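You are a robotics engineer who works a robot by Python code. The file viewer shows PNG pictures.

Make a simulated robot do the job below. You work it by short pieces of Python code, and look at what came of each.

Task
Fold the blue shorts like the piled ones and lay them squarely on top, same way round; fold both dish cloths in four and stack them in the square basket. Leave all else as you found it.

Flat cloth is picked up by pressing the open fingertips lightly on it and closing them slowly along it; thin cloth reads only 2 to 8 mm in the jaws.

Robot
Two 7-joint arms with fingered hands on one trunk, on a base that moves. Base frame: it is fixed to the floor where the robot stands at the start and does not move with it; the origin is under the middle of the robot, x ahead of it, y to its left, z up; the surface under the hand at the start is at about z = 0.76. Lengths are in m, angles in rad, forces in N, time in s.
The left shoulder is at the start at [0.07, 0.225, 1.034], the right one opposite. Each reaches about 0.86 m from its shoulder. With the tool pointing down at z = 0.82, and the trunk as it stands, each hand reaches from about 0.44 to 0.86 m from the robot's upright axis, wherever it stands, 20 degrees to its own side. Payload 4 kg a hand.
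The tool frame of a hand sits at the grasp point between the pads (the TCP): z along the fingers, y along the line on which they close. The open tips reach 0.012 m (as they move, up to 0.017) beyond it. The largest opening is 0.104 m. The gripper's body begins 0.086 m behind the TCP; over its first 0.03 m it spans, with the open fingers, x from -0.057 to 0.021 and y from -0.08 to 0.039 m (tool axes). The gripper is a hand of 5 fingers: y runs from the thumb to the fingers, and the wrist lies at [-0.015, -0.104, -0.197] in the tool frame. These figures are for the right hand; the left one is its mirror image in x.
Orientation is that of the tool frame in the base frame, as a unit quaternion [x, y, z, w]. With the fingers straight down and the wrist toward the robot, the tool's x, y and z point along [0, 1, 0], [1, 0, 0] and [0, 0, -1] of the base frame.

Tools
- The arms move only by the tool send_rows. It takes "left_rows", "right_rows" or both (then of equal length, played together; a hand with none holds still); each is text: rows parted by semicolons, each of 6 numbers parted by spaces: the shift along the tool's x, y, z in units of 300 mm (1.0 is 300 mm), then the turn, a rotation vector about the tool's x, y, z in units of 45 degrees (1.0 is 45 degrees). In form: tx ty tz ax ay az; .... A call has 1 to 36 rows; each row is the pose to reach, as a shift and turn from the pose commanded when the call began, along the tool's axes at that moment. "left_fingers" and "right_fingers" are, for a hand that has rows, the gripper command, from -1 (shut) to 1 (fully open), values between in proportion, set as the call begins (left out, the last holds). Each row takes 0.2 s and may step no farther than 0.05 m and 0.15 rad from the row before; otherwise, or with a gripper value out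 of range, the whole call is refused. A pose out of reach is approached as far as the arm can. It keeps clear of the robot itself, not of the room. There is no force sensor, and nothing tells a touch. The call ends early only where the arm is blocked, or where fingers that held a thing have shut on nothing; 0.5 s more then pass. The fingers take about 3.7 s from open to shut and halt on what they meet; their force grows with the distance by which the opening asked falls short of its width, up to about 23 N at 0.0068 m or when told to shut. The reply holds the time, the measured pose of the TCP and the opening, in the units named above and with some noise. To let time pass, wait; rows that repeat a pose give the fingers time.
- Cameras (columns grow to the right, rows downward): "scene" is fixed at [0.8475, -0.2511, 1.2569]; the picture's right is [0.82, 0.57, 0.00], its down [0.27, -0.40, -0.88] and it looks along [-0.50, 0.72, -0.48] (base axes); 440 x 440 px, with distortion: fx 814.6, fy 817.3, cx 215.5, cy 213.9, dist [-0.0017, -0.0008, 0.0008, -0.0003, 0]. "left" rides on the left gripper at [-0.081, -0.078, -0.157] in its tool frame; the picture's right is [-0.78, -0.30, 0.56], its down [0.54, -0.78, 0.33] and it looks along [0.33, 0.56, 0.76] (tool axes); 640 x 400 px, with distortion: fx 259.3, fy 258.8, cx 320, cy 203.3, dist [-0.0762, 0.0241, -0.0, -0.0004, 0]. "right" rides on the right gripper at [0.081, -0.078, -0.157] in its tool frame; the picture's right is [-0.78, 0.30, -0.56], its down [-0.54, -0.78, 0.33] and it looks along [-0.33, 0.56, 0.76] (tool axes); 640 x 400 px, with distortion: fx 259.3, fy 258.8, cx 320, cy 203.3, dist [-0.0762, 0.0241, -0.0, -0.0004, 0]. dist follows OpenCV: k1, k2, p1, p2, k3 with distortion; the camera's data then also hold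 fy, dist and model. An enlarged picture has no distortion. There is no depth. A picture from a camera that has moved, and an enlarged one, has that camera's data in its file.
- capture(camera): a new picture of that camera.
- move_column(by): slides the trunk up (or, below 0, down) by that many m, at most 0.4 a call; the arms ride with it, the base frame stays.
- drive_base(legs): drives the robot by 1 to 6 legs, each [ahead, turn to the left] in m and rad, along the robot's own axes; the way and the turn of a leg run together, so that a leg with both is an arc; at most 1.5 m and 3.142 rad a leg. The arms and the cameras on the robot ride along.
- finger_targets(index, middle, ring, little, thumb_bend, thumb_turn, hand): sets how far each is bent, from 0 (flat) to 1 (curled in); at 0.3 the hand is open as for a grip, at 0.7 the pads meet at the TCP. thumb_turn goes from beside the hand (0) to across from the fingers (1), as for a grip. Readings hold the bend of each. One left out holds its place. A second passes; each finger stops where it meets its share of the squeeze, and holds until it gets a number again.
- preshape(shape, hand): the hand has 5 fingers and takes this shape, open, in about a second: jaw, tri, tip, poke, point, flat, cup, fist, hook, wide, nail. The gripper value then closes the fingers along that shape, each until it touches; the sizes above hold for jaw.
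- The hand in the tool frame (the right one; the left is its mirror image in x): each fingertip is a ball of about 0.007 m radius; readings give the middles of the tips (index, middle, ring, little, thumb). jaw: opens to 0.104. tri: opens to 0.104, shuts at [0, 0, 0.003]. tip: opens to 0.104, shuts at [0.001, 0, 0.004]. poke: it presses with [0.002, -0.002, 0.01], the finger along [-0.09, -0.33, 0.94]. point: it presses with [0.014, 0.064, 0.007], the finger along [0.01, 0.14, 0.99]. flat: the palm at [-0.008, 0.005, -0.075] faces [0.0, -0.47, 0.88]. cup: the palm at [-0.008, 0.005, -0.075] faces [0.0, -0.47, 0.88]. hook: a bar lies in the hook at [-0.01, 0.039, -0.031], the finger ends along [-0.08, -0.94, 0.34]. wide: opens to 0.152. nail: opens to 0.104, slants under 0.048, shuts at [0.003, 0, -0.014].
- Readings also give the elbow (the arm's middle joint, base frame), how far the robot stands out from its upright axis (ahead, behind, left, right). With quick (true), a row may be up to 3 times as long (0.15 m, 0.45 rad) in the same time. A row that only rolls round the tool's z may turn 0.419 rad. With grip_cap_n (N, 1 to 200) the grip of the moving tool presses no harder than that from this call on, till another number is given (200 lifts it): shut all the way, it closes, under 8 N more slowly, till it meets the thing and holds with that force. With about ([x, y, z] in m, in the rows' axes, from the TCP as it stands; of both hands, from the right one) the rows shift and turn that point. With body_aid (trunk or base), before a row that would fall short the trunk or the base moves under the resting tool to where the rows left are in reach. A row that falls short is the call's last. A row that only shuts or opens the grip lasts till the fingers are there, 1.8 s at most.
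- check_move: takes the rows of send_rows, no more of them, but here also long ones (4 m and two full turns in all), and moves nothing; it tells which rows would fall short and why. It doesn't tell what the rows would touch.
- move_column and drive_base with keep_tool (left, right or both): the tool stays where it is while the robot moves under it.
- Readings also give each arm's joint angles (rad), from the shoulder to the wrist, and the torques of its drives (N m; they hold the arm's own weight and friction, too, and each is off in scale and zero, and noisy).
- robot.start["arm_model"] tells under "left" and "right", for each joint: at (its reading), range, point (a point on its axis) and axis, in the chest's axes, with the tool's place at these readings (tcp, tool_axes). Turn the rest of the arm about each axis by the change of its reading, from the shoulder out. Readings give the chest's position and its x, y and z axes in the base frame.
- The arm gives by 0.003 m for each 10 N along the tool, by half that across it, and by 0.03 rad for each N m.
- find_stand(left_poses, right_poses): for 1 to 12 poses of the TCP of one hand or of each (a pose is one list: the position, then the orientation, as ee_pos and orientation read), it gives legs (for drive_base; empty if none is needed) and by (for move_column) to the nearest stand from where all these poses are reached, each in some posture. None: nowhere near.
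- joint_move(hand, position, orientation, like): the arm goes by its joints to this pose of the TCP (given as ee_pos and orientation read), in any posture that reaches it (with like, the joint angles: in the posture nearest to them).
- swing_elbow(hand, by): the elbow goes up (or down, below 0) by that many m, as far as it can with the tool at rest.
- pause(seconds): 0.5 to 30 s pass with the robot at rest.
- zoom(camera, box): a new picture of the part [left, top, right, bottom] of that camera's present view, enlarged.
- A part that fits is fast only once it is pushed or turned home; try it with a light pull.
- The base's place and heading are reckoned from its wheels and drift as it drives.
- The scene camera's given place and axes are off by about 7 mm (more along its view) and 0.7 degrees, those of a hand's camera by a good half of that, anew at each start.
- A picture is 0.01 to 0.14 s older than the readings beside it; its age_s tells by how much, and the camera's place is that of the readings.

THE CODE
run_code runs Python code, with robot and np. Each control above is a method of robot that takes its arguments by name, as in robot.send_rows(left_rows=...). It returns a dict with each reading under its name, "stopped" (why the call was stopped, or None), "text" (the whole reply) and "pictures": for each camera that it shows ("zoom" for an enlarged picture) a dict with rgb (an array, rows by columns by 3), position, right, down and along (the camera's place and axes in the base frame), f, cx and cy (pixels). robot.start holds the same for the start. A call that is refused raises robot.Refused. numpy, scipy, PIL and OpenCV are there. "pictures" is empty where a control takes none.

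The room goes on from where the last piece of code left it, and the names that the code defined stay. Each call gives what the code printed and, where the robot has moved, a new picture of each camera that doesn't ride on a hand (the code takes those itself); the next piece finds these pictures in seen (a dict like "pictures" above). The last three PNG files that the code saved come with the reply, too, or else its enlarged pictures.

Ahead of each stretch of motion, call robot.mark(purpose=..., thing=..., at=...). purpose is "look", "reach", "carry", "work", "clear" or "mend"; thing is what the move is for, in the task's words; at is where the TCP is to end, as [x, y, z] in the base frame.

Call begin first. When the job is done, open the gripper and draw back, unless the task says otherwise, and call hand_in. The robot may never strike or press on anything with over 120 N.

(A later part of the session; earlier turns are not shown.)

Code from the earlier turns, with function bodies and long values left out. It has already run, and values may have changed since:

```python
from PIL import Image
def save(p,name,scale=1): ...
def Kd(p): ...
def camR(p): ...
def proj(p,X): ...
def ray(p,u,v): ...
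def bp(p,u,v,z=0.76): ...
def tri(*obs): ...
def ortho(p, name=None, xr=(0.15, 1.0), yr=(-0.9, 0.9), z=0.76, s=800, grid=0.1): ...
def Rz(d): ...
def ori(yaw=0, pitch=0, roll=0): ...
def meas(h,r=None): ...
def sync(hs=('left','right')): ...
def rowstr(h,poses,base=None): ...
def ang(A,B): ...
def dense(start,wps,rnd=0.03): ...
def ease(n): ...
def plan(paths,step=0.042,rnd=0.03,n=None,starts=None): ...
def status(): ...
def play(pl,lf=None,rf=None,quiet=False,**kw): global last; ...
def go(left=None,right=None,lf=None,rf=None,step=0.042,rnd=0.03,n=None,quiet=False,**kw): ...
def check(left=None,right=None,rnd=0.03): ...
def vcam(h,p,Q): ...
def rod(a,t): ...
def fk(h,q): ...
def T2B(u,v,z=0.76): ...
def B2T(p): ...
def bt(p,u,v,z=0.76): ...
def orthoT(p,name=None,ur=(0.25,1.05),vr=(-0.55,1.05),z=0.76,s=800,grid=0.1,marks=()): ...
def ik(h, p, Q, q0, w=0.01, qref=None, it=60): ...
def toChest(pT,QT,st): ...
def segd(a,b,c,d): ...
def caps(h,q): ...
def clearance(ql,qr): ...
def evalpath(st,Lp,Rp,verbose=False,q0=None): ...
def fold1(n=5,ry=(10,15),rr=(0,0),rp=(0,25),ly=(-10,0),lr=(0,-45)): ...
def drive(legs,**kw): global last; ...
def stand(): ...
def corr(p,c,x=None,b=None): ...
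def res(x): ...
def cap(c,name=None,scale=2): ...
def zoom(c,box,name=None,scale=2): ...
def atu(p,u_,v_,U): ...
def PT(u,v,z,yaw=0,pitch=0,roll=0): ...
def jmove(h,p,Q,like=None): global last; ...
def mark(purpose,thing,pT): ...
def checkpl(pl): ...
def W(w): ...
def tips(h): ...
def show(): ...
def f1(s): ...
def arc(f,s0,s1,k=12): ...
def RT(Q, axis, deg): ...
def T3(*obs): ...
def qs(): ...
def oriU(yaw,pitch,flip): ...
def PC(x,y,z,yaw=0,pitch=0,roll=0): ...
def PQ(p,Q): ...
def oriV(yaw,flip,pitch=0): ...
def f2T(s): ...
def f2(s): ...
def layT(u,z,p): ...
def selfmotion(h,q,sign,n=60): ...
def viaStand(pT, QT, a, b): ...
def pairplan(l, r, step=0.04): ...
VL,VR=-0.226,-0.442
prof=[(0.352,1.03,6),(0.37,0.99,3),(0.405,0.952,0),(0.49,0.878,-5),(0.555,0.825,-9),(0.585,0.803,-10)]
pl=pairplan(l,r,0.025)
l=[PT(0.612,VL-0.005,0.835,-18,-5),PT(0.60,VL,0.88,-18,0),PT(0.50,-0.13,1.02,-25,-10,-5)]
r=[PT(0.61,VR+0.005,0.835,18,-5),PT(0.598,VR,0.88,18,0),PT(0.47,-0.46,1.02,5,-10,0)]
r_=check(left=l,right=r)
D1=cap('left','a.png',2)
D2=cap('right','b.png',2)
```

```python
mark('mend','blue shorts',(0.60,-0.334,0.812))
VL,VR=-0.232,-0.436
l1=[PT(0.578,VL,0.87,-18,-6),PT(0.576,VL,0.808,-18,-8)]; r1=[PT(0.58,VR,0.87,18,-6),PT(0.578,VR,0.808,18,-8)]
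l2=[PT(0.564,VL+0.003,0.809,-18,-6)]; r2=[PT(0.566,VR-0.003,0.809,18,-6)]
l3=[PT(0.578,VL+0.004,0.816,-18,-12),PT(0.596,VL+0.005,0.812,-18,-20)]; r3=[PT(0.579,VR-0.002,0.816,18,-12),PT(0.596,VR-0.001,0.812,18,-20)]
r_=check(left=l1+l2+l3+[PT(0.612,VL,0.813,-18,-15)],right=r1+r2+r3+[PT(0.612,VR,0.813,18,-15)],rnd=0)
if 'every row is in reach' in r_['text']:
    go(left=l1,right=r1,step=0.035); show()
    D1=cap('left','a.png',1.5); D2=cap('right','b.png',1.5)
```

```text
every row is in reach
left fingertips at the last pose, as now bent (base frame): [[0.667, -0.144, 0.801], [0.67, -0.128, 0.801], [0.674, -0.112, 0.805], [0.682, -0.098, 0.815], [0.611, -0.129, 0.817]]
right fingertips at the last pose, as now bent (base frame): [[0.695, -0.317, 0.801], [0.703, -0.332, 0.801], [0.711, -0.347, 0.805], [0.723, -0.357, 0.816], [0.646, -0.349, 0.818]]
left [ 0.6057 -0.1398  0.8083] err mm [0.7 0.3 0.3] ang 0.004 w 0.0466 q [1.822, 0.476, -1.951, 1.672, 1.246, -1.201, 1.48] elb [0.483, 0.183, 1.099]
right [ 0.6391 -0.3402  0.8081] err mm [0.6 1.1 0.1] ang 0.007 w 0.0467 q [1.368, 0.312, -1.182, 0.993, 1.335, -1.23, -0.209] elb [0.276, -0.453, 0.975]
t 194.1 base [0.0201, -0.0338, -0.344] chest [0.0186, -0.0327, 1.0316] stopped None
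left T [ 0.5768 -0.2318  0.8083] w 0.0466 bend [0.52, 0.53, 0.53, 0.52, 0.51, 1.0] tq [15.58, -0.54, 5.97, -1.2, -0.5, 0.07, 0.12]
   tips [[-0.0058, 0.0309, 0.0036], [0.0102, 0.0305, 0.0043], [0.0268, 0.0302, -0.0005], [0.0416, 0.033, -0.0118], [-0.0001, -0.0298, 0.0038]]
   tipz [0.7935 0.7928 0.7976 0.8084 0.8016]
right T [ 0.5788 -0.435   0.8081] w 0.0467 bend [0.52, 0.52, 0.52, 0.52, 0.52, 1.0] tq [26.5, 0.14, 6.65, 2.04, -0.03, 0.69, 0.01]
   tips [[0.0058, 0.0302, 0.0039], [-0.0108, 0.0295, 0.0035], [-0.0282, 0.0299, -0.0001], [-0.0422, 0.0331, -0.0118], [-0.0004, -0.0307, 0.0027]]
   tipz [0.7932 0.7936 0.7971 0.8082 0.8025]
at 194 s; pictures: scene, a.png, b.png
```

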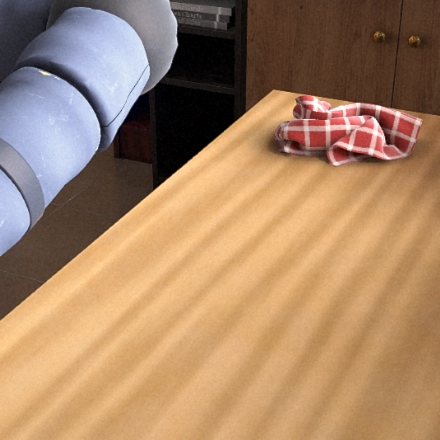

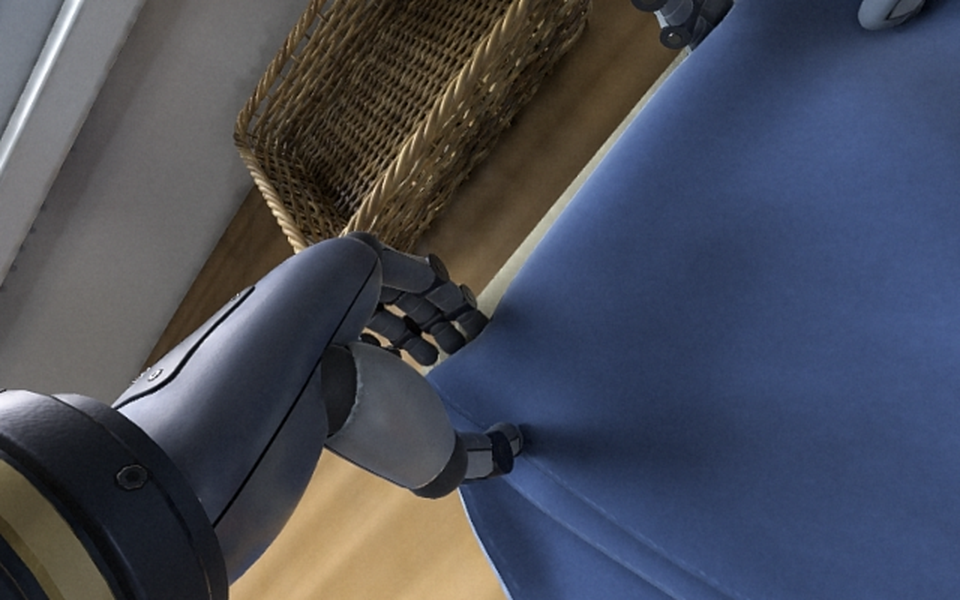

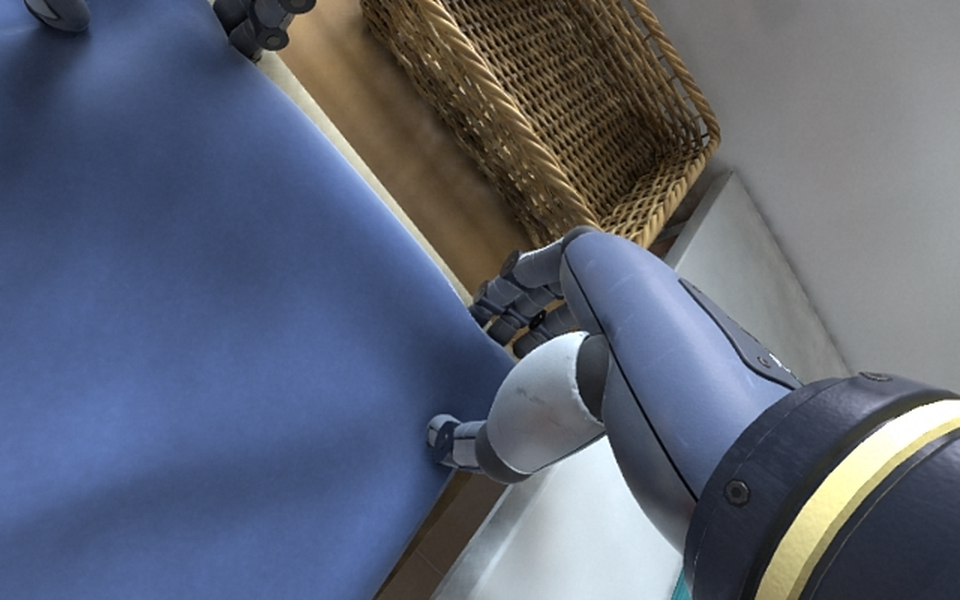

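```python
go(left=[PT(0.564,VL+0.003,0.808,-18,-6)],right=[PT(0.566,VR-0.003,0.808,18,-6)],n=8,lf=-1,rf=-1,grip_cap_n=10); show()
go(left=[PT(0.574,VL+0.004,0.815,-18,-12),PT(0.587,VL+0.006,0.813,-18,-22)],right=[PT(0.575,VR-0.002,0.815,18,-12),PT(0.587,VR,0.813,18,-22)],step=0.015,rnd=0.005)
D1=cap('left','a.png',1.5)
mark('clear','blue shorts',(0.60,-0.334,0.85))
go(left=[PT(0.606,VL,0.818,-18,-16)],right=[PT(0.606,VR+0.005,0.818,18,-16)],lf=W(0.05),rf=W(0.05),n=8)
go(left=[PT(0.615,VL,0.85,-18,-8),PT(0.58,VL,0.88,-18,0)],right=[PT(0.615,VR,0.85,18,-8),PT(0.58,VR,0.88,18,0)])
D1=cap('left','b.png',1.5); D2=cap('right','c.png',1.5)
```

```text
left [ 0.5935 -0.1388  0.8101] err mm [0.9 0.2 2.1] ang 0.004 w 0.0126 q [1.831, 0.485, -1.955, 1.745, 1.19, -1.22, 1.557] elb [0.482, 0.187, 1.102]
right [ 0.6278 -0.3447  0.8099] err mm [0.7 1.4 1.9] ang 0.005 w 0.0027 q [1.342, 0.377, -1.166, 1.094, 1.33, -1.213, -0.178] elb [0.263, -0.47, 0.968]
t 196.2 base [0.0202, -0.0338, -0.344] chest [0.0182, -0.0325, 1.0316] stopped None
left T [ 0.5649 -0.2289  0.8101] w 0.0126 bend [0.64, 0.68, 0.71, 0.71, 0.6, 1.0] tq [13.97, 0.8, 4.17, -0.01, -0.01, -0.29, 0.02]
   tips [[-0.0062, 0.0132, 0.0048], [0.0116, 0.0079, 0.0046], [0.0294, 0.0022, 0.0006], [0.0433, 0.005, -0.0118], [-0.0016, -0.0209, 0.0031]]
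   tipz [0.797  0.7977 0.8023 0.8143 0.8021]
right T [ 0.5669 -0.4377  0.8099] w 0.0027 bend [0.64, 0.69, 0.71, 0.71, 0.68, 1.0] tq [25.17, 0.52, 5.98, 0.1, -0.36, 0.07, -0.02]
   tips [[0.0065, 0.0122, 0.0049], [-0.0127, 0.007, 0.0051], [-0.0281, 0.0013, -0.0005], [-0.0422, 0.0051, -0.0115], [0.0012, -0.0161, 0.0044]]
   tipz [0.7968 0.797  0.8031 0.8136 0.8002]
left [ 0.6148 -0.132   0.8129] err mm [-0.1  0.5 -0.1] ang 0.005 w 0.0034 q [1.768, 0.449, -1.868, 1.424, 1.534, -1.285, 1.169] elb [0.486, 0.173, 1.086]
right [ 0.648  -0.3386  0.8137] err mm [0.6 1.3 0.7] ang 0.002 w 0.001 q [1.504, 0.012, -1.232, 0.45, 1.34, -1.412, -0.405] elb [0.324, -0.365, 1.016]
t 198.5 base [0.0201, -0.0338, -0.344] chest [0.0185, -0.0326, 1.0316] stopped None
left [ 0.6352 -0.1343  0.8174] err mm [ 0.6  1.2 -0.6] ang 0.006 w 0.05 q [1.791, 0.449, -1.899, 1.433, 1.459, -1.225, 1.204] elb [0.485, 0.173, 1.093]
right [ 0.666  -0.3313  0.8177] err mm [ 0.6  0.8 -0.3] ang 0.003 w 0.0502 q [1.491, 0.03, -1.196, 0.482, 1.346, -1.332, -0.403] elb [0.322, -0.371, 1.013]
t 200.6 base [0.0201, -0.0338, -0.344] chest [0.0187, -0.0327, 1.0324] stopped None
left [ 0.6093 -0.1382  0.8798] err mm [ 0.4  1.3 -0.2] ang 0.003 w 0.05 q [1.955, 0.501, -1.929, 1.765, 1.21, -1.271, 1.532] elb [0.471, 0.195, 1.138]
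right [ 0.6413 -0.3403  0.8796] err mm [ 0.8  0.7 -0.4] ang 0.006 w 0.0502 q [1.422, 0.391, -1.122, 1.124, 1.368, -1.213, -0.157] elb [0.263, -0.475, 0.995]
t 201.7 base [0.0202, -0.0338, -0.344] chest [0.0187, -0.0328, 1.0324] stopped None
at 202 s; pictures: scene, a.png, b.png, c.png
```

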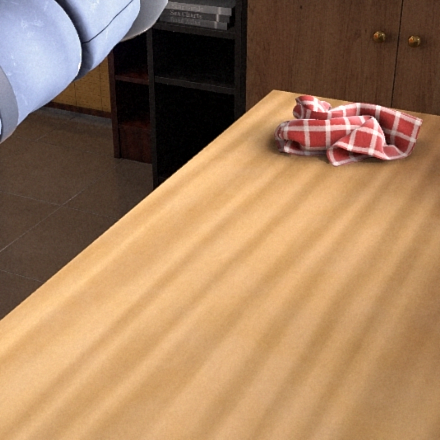

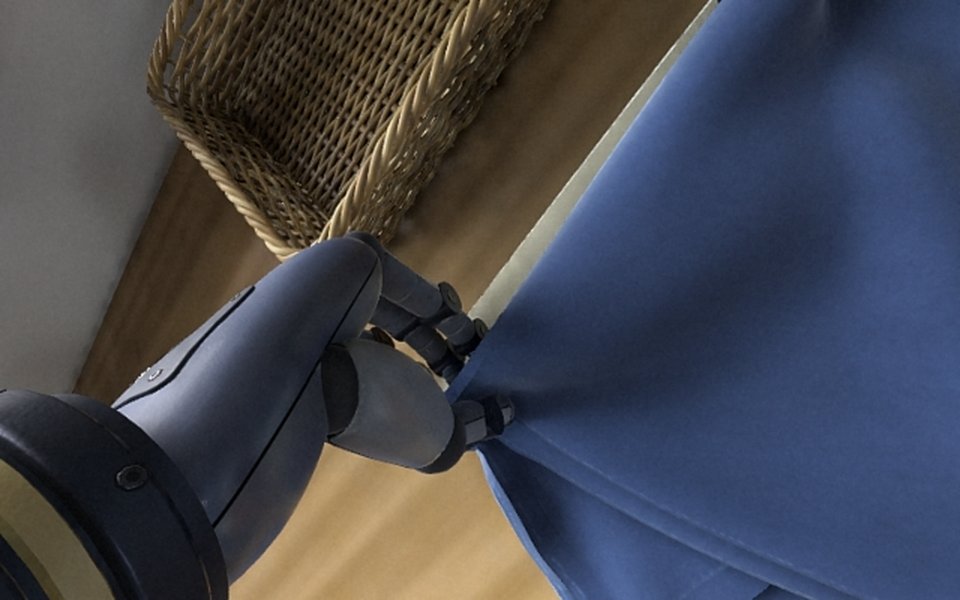

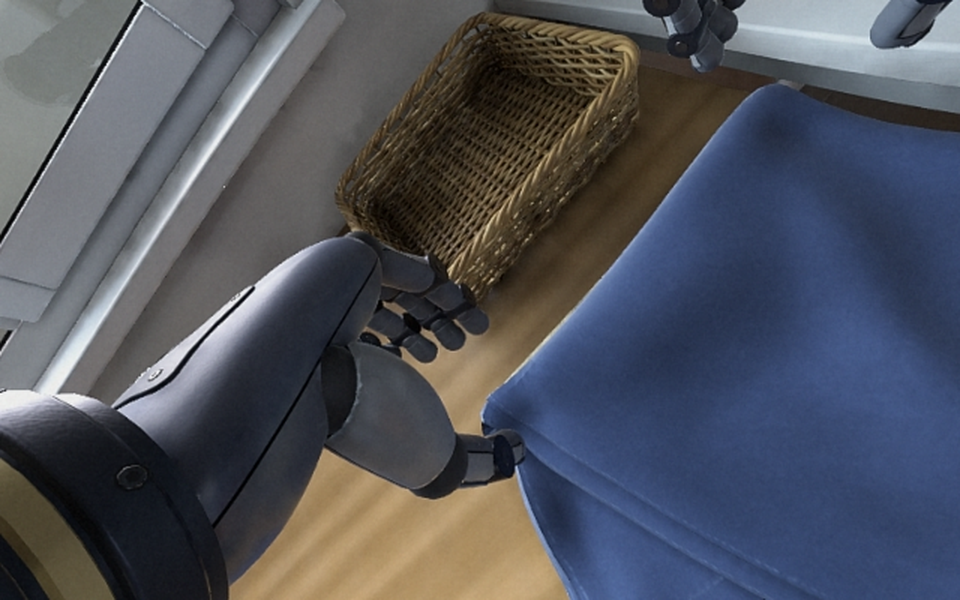

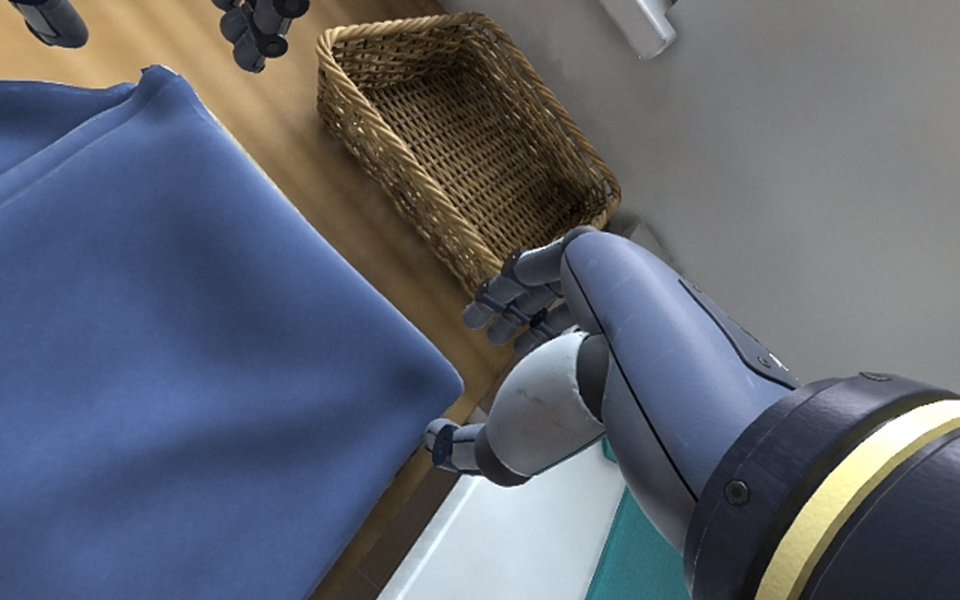

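```python
show()
pl_=cap('left','l.png',1.5); pr_=cap('right','r.png',1.5); ps_=cap('scene','s.png',2)
```

```text
left T [ 0.5806 -0.2308  0.8798] w 0.05 bend [0.5, 0.51, 0.51, 0.51, 0.51, 1.0] tq [15.77, -0.32, 6.68, -2.6, -0.71, -0.1, 0.06]
   tips [[-0.0066, 0.0323, 0.0038], [0.0108, 0.0326, 0.0046], [0.028, 0.0332, 0.0001], [0.0418, 0.0336, -0.0122], [0.0005, -0.0344, 0.0025]]
   tipz [0.869  0.8683 0.8728 0.8851 0.8703]
right T [ 0.5809 -0.4354  0.8796] w 0.0502 bend [0.51, 0.51, 0.51, 0.5, 0.5, 1.0] tq [28.1, -1.09, 7.59, 1.71, 0.16, 0.85, 0.07]
   tips [[0.0058, 0.0317, 0.0036], [-0.0107, 0.0322, 0.0038], [-0.0275, 0.0328, -0.0003], [-0.0433, 0.0351, -0.0118], [0.0002, -0.0328, 0.003]]
   tipz [0.8692 0.869  0.8731 0.8846 0.8694]
at 202 s; pictures: l.png, r.png, s.png
```

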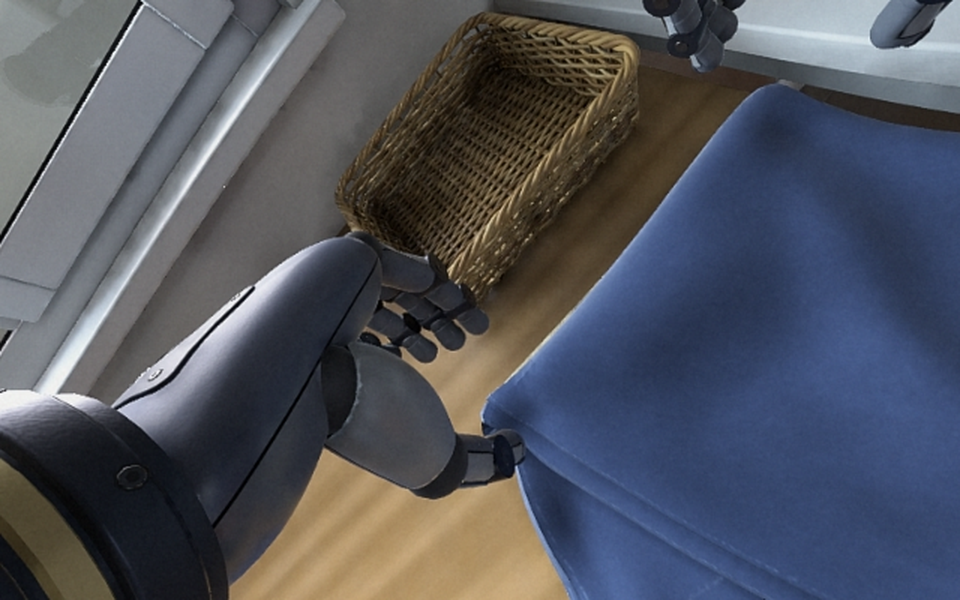

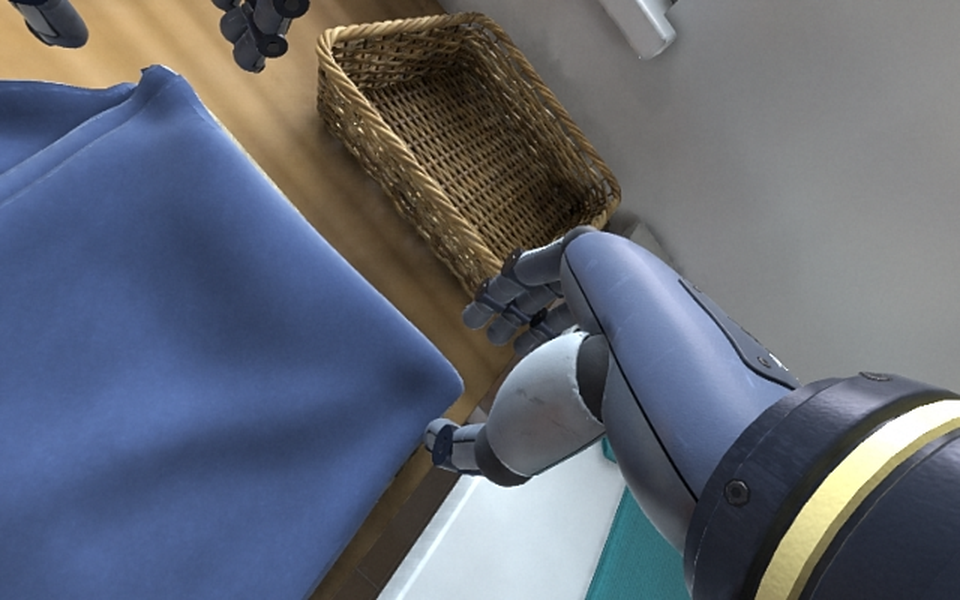

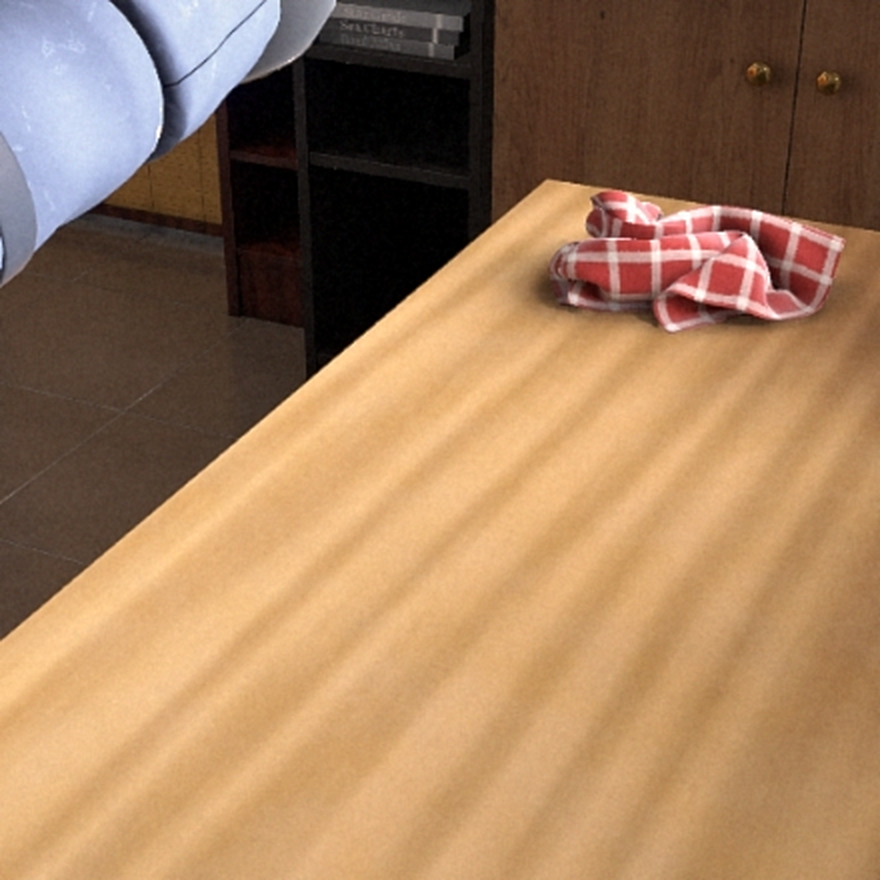

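```python
print(T3((pl_,485/1.5,405/1.5),(pr_,178/1.5,76/1.5)))
print(T3((pl_,772/1.5,86/1.5),(pr_,463/1.5,385/1.5)))
for z in (0.79,0.80,0.81,0.82,0.83):
    print(z,[np.round(bt(pl_,x/1.5,y/1.5,z),3)[:2] for x,y in [(490,395),(600,280),(750,98)]],[np.round(bt(pr_,x/1.5,y/1.5,z),3)[:2] for x,y in [(190,85),(300,215),(460,375)]])
z1=zoom('left',(280,30,580,330),'zl.png',2); z2=zoom('right',(60,20,360,320),'zr.png',2)
```

```text
(array([ 0.6011, -0.2007,  0.8189]), np.float64(0.0007))
(array([ 0.5967, -0.4489,  0.8324]), np.float64(0.0006))
0.79 [array([ 0.621, -0.197]), array([ 0.618, -0.312]), array([ 0.626, -0.471])] [array([ 0.619, -0.185]), array([ 0.616, -0.296]), array([ 0.626, -0.456])]
0.8 [array([ 0.615, -0.201]), array([ 0.613, -0.311]), array([ 0.62 , -0.463])] [array([ 0.613, -0.193]), array([ 0.61, -0.3 ]), array([ 0.62 , -0.453])]
0.81 [array([ 0.609, -0.204]), array([ 0.607, -0.31 ]), array([ 0.614, -0.456])] [array([ 0.607, -0.201]), array([ 0.605, -0.304]), array([ 0.614, -0.45 ])]
0.82 [array([ 0.604, -0.208]), array([ 0.601, -0.309]), array([ 0.609, -0.448])] [array([ 0.602, -0.209]), array([ 0.599, -0.307]), array([ 0.608, -0.447])]
0.83 [array([ 0.598, -0.211]), array([ 0.596, -0.308]), array([ 0.603, -0.44 ])] [array([ 0.596, -0.217]), array([ 0.594, -0.311]), array([ 0.602, -0.444])]
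at 202 s; pictures: zl.png, zr.png
```

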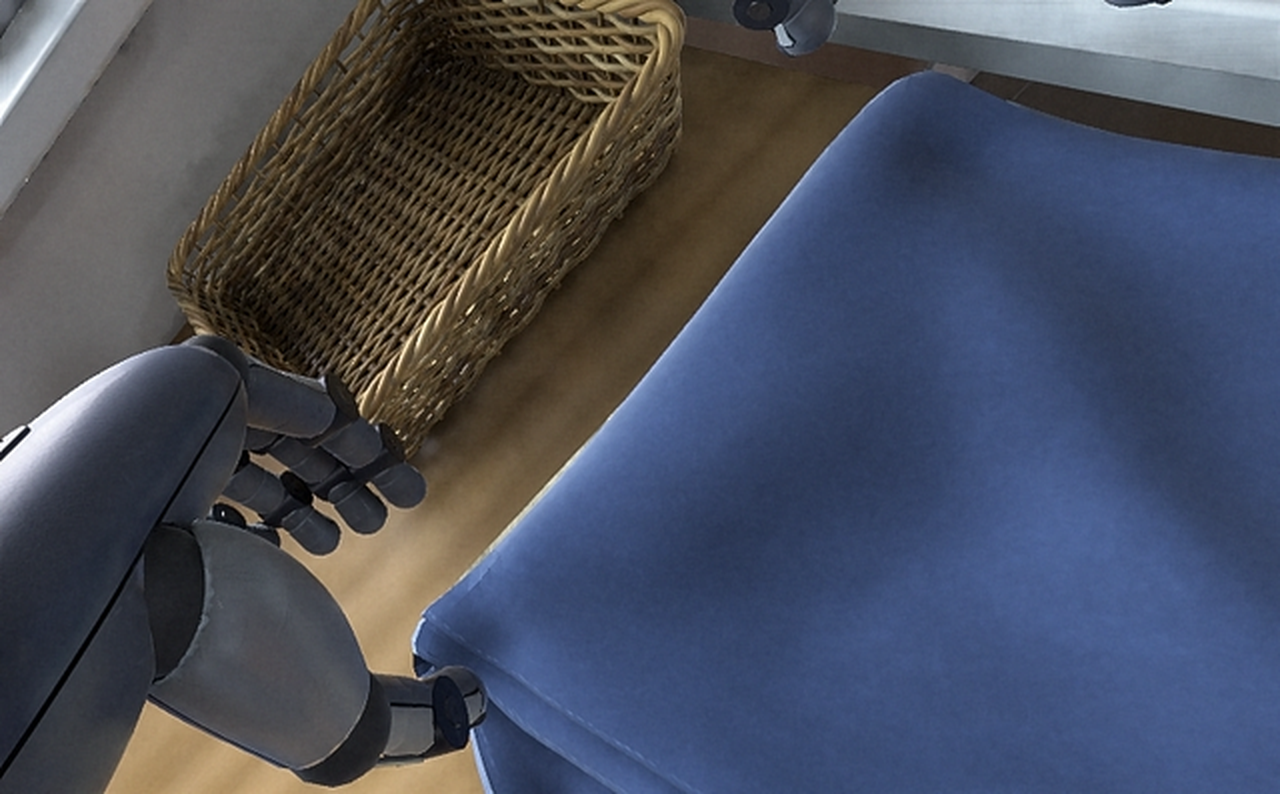

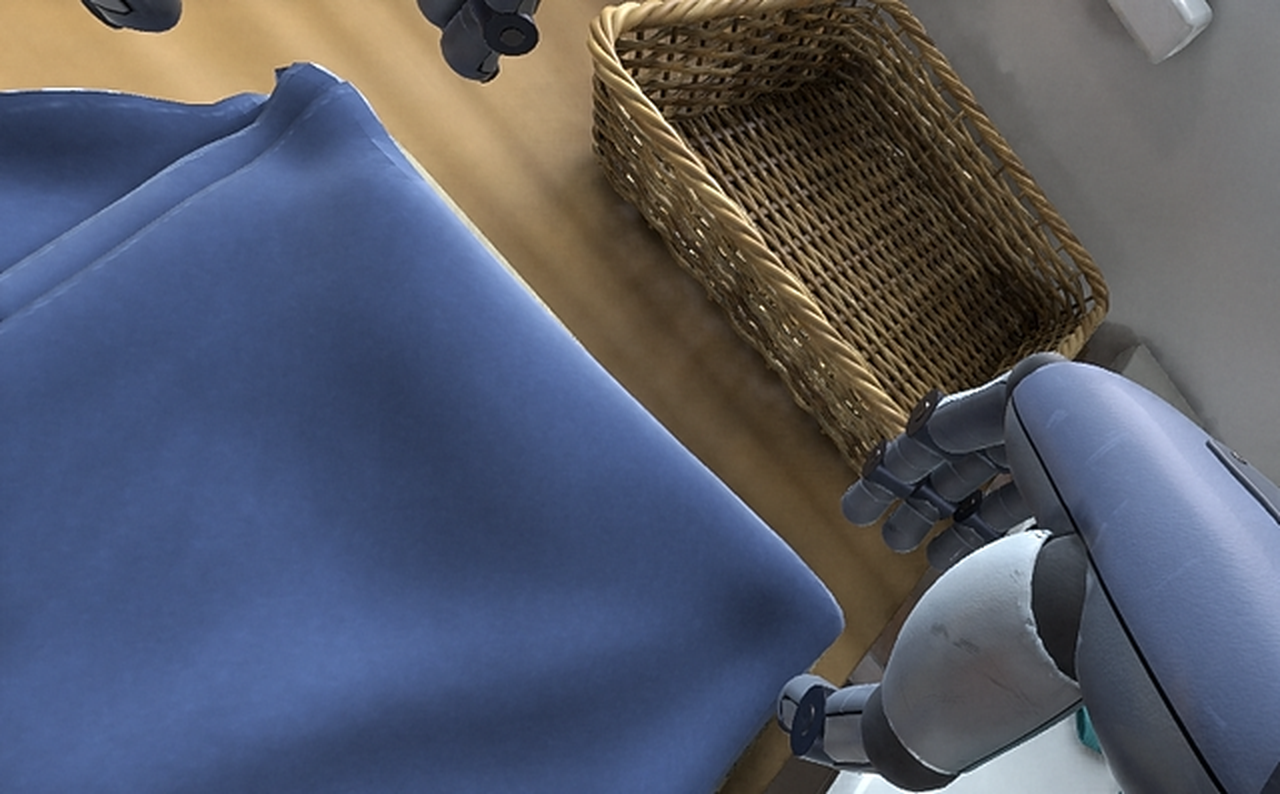

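```python
mark('work','blue shorts',(0.563,-0.228,0.814))
go(left=[PT(0.563,-0.226,0.84,-18),PT(0.563,-0.226,0.813,-18)],right=[PT(0.563,-0.432,0.84,18),PT(0.563,-0.432,0.813,18)],step=0.025,rnd=0.01)
show()
mark('clear','blue shorts',(0.50,-0.13,1.02))
go(left=[PT(0.563,-0.222,0.86,-18),PT(0.50,-0.10,1.02,-28,-5,-5)],right=[PT(0.563,-0.434,0.86,18),PT(0.45,-0.46,1.02,0,-5,0)],lf=W(0.046),rf=W(0.046))
pl_=cap('left','l.png',1.5); pr_=cap('right','r.png',1.5)
zs=zoom('scene',(260,40,440,220),'zs.png',2)
```

```text
left [ 0.5912 -0.1358  0.8145] err mm [0.  0.4 1.5] ang 0.004 w 0.0503 q [1.857, 0.494, -1.995, 1.836, 1.061, -1.23, 1.679] elb [0.48, 0.19, 1.11]
right [ 0.6243 -0.338   0.8157] err mm [1.2 1.7 2.7] ang 0.011 w 0.0502 q [1.295, 0.45, -1.141, 1.236, 1.311, -1.117, -0.126] elb [0.244, -0.488, 0.958]
t 203.2 base [0.0202, -0.0338, -0.344] chest [0.0179, -0.0326, 1.0326] stopped None
left T [ 0.5631 -0.2256  0.8145] w 0.0503 bend [0.5, 0.5, 0.51, 0.51, 0.51, 1.0] tq [14.59, 0.14, 4.56, -0.9, -0.34, -0.4, 0.09]
   tips [[-0.0066, 0.0323, 0.0038], [0.0116, 0.0329, 0.0039], [0.028, 0.0332, 0.0001], [0.0418, 0.0336, -0.0122], [0.0005, -0.0344, 0.0025]]
   tipz [0.8038 0.8038 0.8076 0.8199 0.8049]
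right T [ 0.5645 -0.4305  0.8157] w 0.0502 bend [0.51, 0.51, 0.51, 0.5, 0.5, 1.0] tq [22.07, -0.01, 5.92, 1.24, -0.19, 0.25, -0.05]
   tips [[0.0058, 0.0317, 0.0036], [-0.0107, 0.0322, 0.0038], [-0.0275, 0.0328, -0.0003], [-0.0433, 0.0351, -0.0118], [0.0002, -0.0328, 0.003]]
   tipz [0.8054 0.8052 0.8093 0.8208 0.8054]
STOPPED stopped in row 4 (right hand): the held thing left the tool; the commanded pose is now the measured one
left [ 0.5687 -0.1002  0.9055] err mm [  59.2  -78.8 -114.5] ang 0.155 w 0.0451 q [2.04, 0.653, -1.902, 1.967, 1.274, -1.292, 1.51] elb [0.455, 0.247, 1.151]
right [ 0.5945 -0.3527  0.9043] err mm [  78.8   32.1 -115.7] ang 0.237 w 0.0452 q [1.438, 0.529, -1.121, 1.367, 1.344, -1.299, 0.049] elb [0.233, -0.509, 1.003]
t 204.6 base [0.0202, -0.0338, -0.344] chest [0.0193, -0.0331, 1.0327] stopped stopped in row 4 (right hand): the held thing left the tool; the commanded pose is now the measured one
at 205 s; pictures: scene, l.png, r.png, zs.png
```

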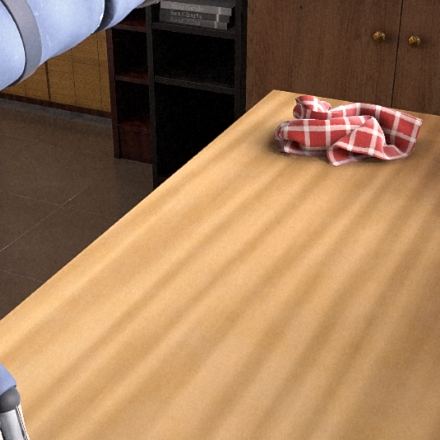

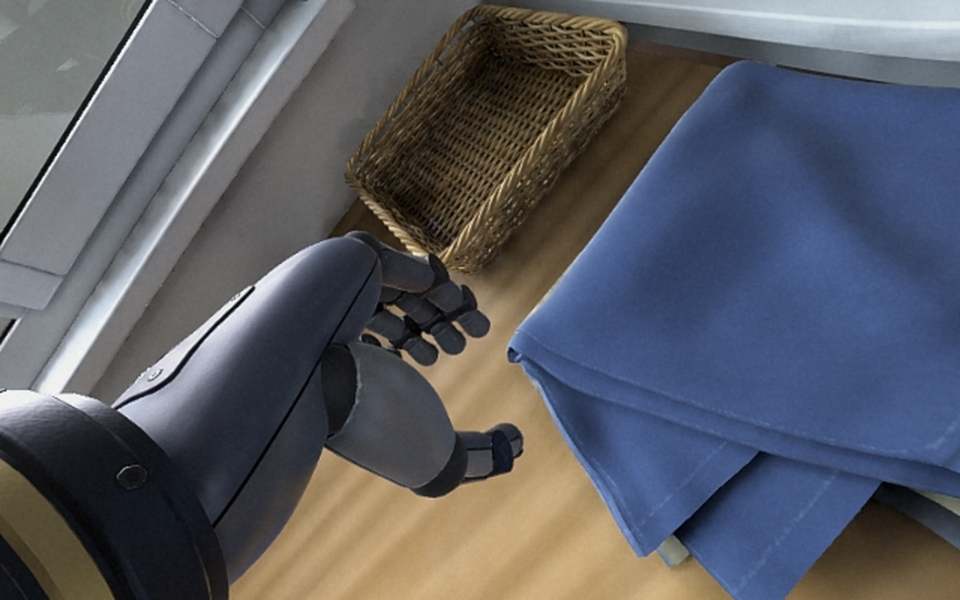

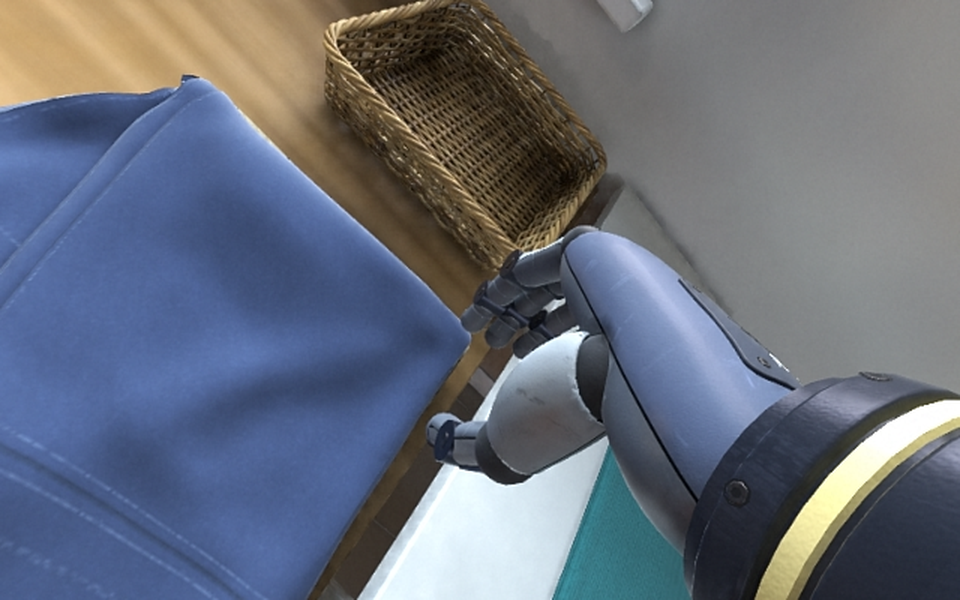

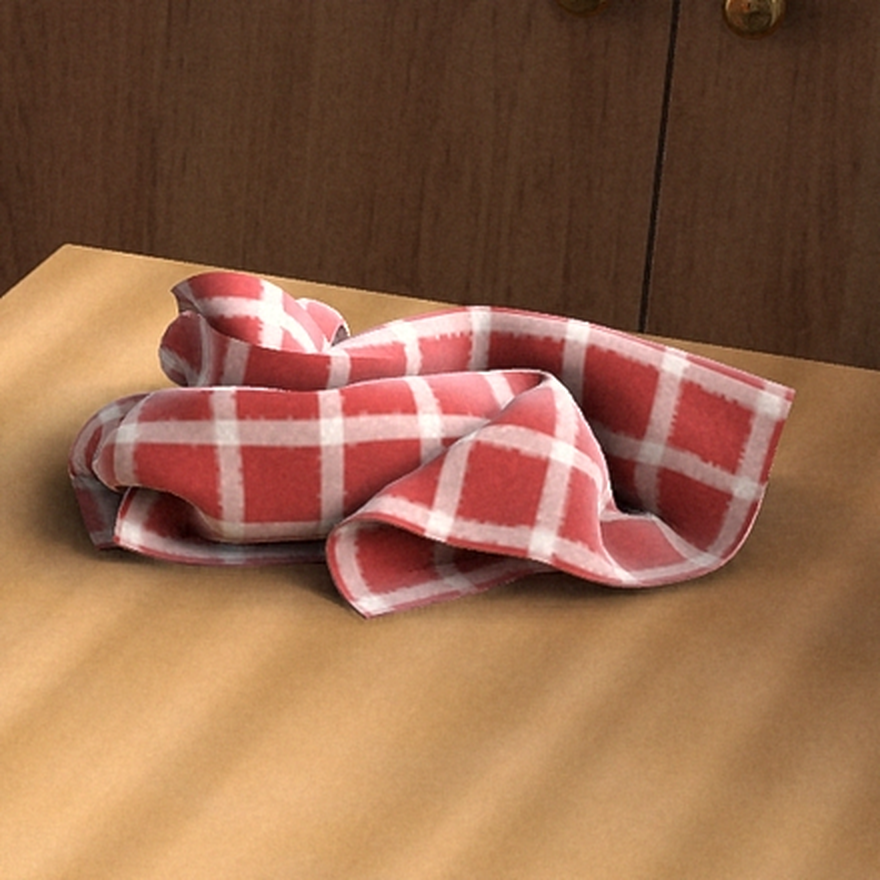

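```python
mark('clear','blue shorts',(0.50,-0.10,1.02))
go(left=[PT(0.50,-0.10,1.02,-28,-5,-5)],right=[PT(0.45,-0.46,1.02,0,-5,0)])
pl_=cap('left','l.png',1.5); pr_=cap('right','r.png',1.5)
a=orthoT(pl_,None,(0.25,0.75),(-0.55,-0.05),0.80,1200,0.05); b=orthoT(pr_,None,(0.25,0.75),(-0.55,-0.05),0.80,1200,0.05)
I=Image.new('RGB',(1200,600)); I.paste(a,(0,0)); I.paste(b,(600,0)); I.save('o.png')
```

```text
left [ 0.5092 -0.0205  1.0205] err mm [-0.3  0.9  0.5] ang 0.004 w 0.0452 q [2.269, 0.946, -1.728, 2.093, 1.646, -1.428, 1.189] elb [0.399, 0.342, 1.165]
right [ 0.5156 -0.3847  1.0209] err mm [-0.1  0.1  0.9] ang 0.005 w 0.0454 q [1.635, 0.656, -1.047, 1.543, 1.395, -1.614, 0.347] elb [0.2, -0.536, 1.061]
t 206.3 base [0.0201, -0.0338, -0.344] chest [0.0189, -0.0327, 1.0332] stopped None
at 206 s; pictures: scene, l.png, r.png, o.png
```

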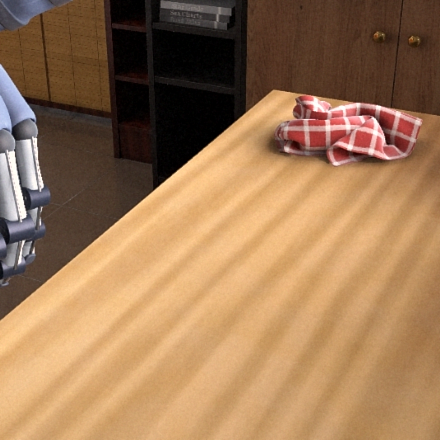

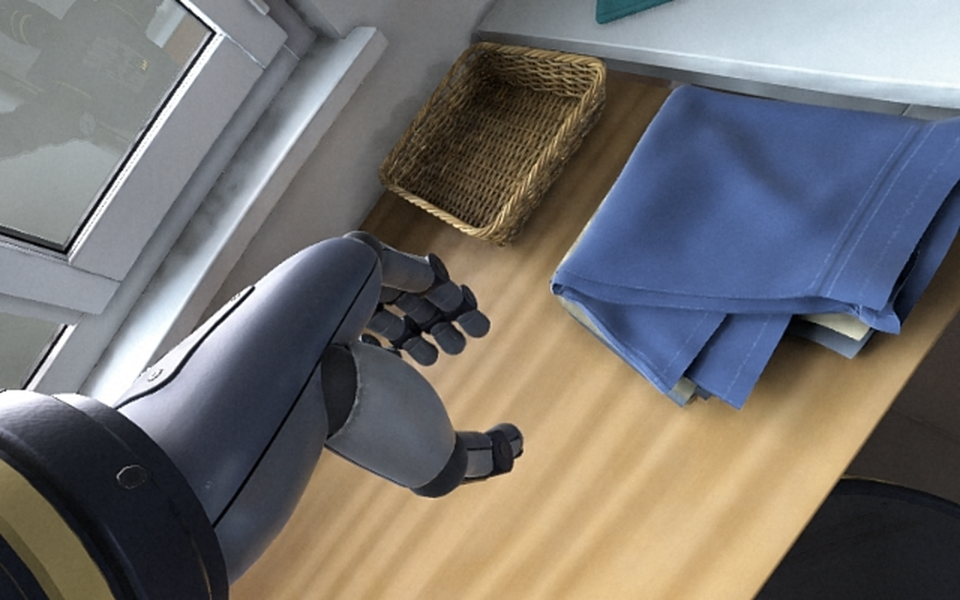

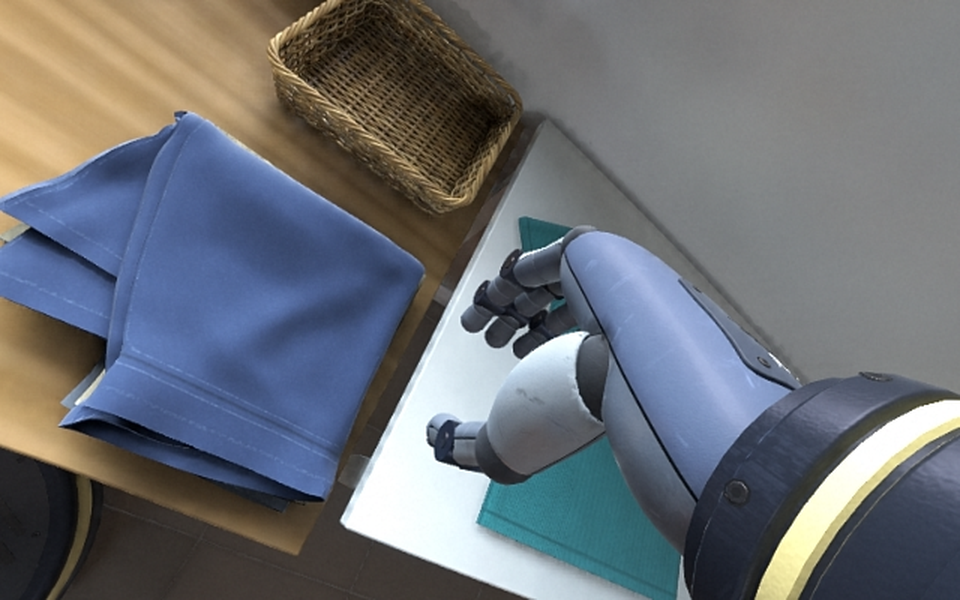

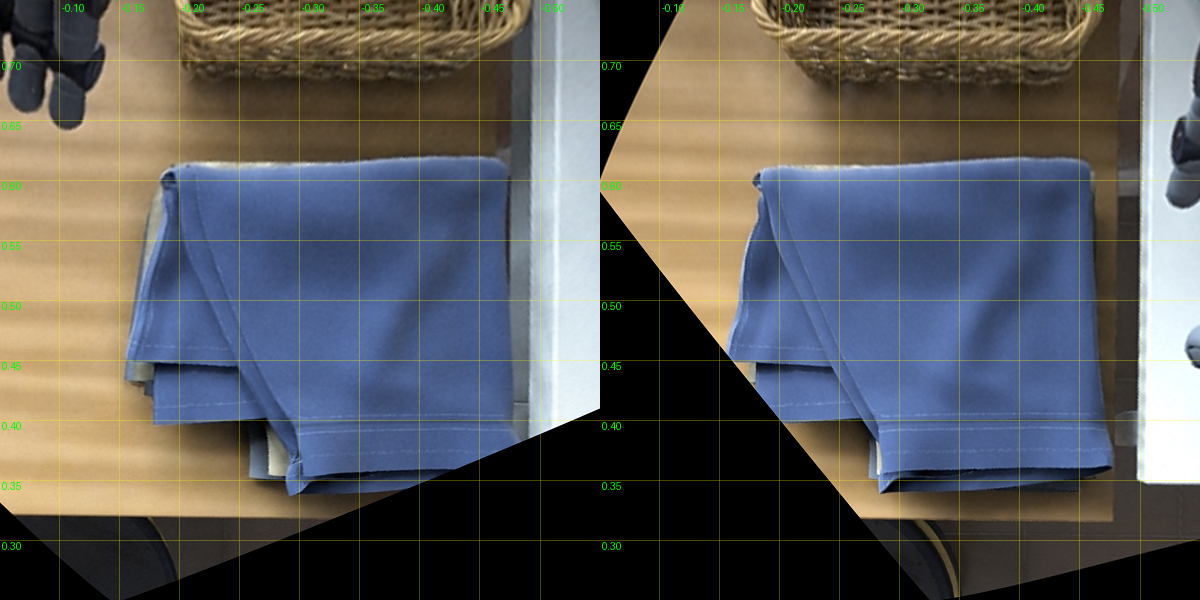

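```python
z1=zoom('left',(350,130,620,300),'zl.png',2); z2=zoom('right',(0,60,260,340),'zr.png',2)
for nm,a,b in [('upper hem',(668,393),(1,208)),('cross upper',(727,314),(117,277)),('cross lower',(792,315),(108,338)),('fold L',(556,282),(186,113)),('waist in',(899,333),(60,426)),('waist out',(885,311),(84,406))]:
    print(nm,T3((pl_,a[0]/1.5,a[1]/1.5),(pr_,b[0]/1.5,b[1]/1.5)))
for z in (0.78,0.79,0.8): print(z,bt(pl_,740/1.5,409/1.5,z),bt(pl_,683/1.5,406/1.5,z))
```

```text
upper hem (array([ 0.4498, -0.1582,  0.7959]), np.float64(0.0008))
cross upper (array([ 0.4437, -0.2452,  0.8053]), np.float64(0.0001))
cross lower (array([ 0.4018, -0.2694,  0.8036]), np.float64(0.0003))
fold L (array([ 0.5948, -0.1929,  0.818 ]), np.float64(0.0008))
waist in (array([ 0.3395, -0.2871,  0.8114]), np.float64(0.0008))
waist out (array([ 0.3559, -0.293 ,  0.8252]), np.float64(0.0013))
0.78 [ 0.3947 -0.1812  0.78  ] [ 0.4336 -0.1565  0.78  ]
0.79 [ 0.3951 -0.1799  0.79  ] [ 0.4331 -0.1558  0.79  ]
0.8 [ 0.3955 -0.1787  0.8   ] [ 0.4325 -0.1551  0.8   ]
at 206 s; pictures: zl.png, zr.png
```

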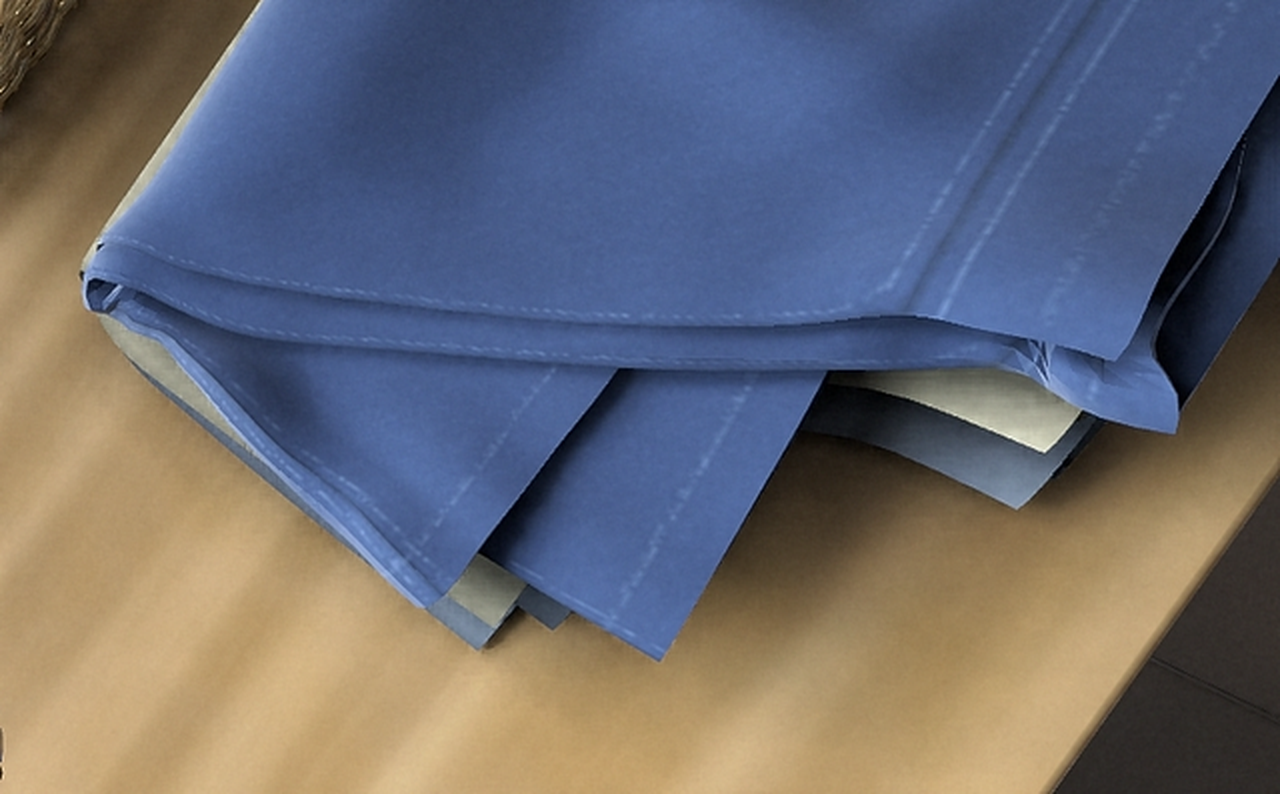

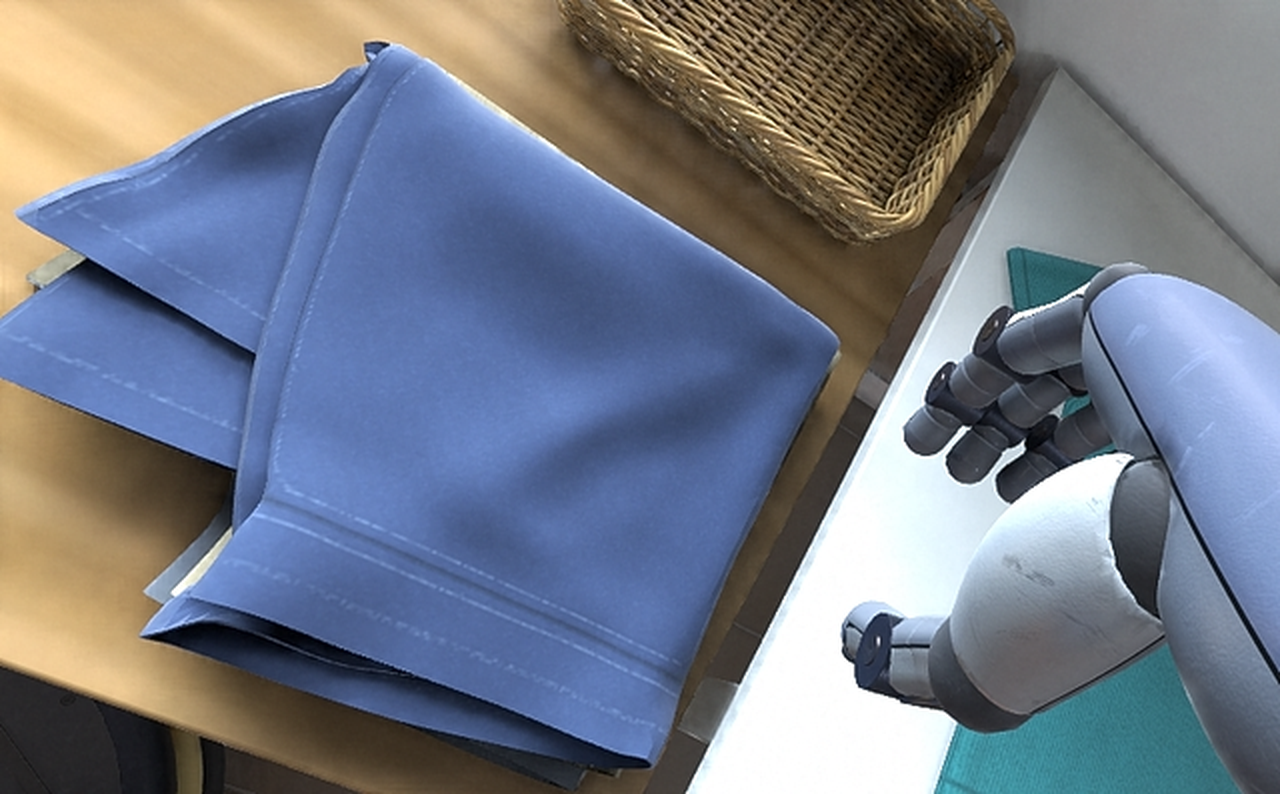

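```python
mark('mend','blue shorts',(0.497,-0.186,0.804))
ok=check(left=[PT(0.497,-0.186,0.85,-12),PT(0.497,-0.186,0.804,-12),PT(0.465,-0.196,0.804,-12)])
if 'every row is in reach' in ok['text']:
    go(left=[PT(0.497,-0.186,0.85,-12),PT(0.497,-0.186,0.804,-12)],step=0.035,rnd=0.02)
    show()
    pl_=cap('left','l.png',1.5); pr_=zoom('right',(0,60,260,340),'zr.png',2)
```

```text
every row is in reach
left fingertips at the last pose, as now bent (base frame): [[0.519, -0.129, 0.8], [0.52, -0.112, 0.8], [0.522, -0.095, 0.804], [0.523, -0.081, 0.816], [0.458, -0.12, 0.801]]
left [ 0.5192 -0.1069  0.8067] err mm [-0.6 -0.   2.7] ang 0.004 w 0.0454 q [1.899, 0.504, -2.032, 2.103, 1.037, -1.389, 1.991] elb [0.477, 0.195, 1.121]
right [ 0.5142 -0.3845  1.0207] err mm [-1.5  0.3  0.7] ang 0.005 w 0.0454 q [1.634, 0.656, -1.047, 1.545, 1.395, -1.614, 0.349] elb [0.2, -0.536, 1.06]
t 208.6 base [0.0201, -0.0338, -0.344] chest [0.0178, -0.0327, 1.0332] stopped None
left T [ 0.4964 -0.1859  0.8067] w 0.0454 bend [0.53, 0.53, 0.52, 0.52, 0.54, 1.0] tq [11.81, -0.4, 3.82, -0.9, -0.29, -0.12, 0.1]
   tips [[-0.0063, 0.0296, 0.0032], [0.0112, 0.0295, 0.0044], [0.0272, 0.0305, -0.0002], [0.0424, 0.0324, -0.0124], [0.0003, -0.0306, 0.0033]]
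   tipz [0.7966 0.7954 0.8    0.8122 0.7963]
right T [ 0.4485 -0.4594  1.0207] w 0.0454 bend [0.53, 0.53, 0.52, 0.53, 0.52, 1.0] tq [21.51, -0.24, 7.42, -0.38, -0.27, 0.86, 0.07]
   tips [[0.0068, 0.0293, 0.0037], [-0.0107, 0.0301, 0.0037], [-0.028, 0.031, 0.0001], [-0.0425, 0.0319, -0.0117], [0.0005, -0.031, 0.0033]]
   tipz [1.0075 1.0074 1.011  1.0227 1.0131]
at 209 s; pictures: scene, l.png, zr.png
```

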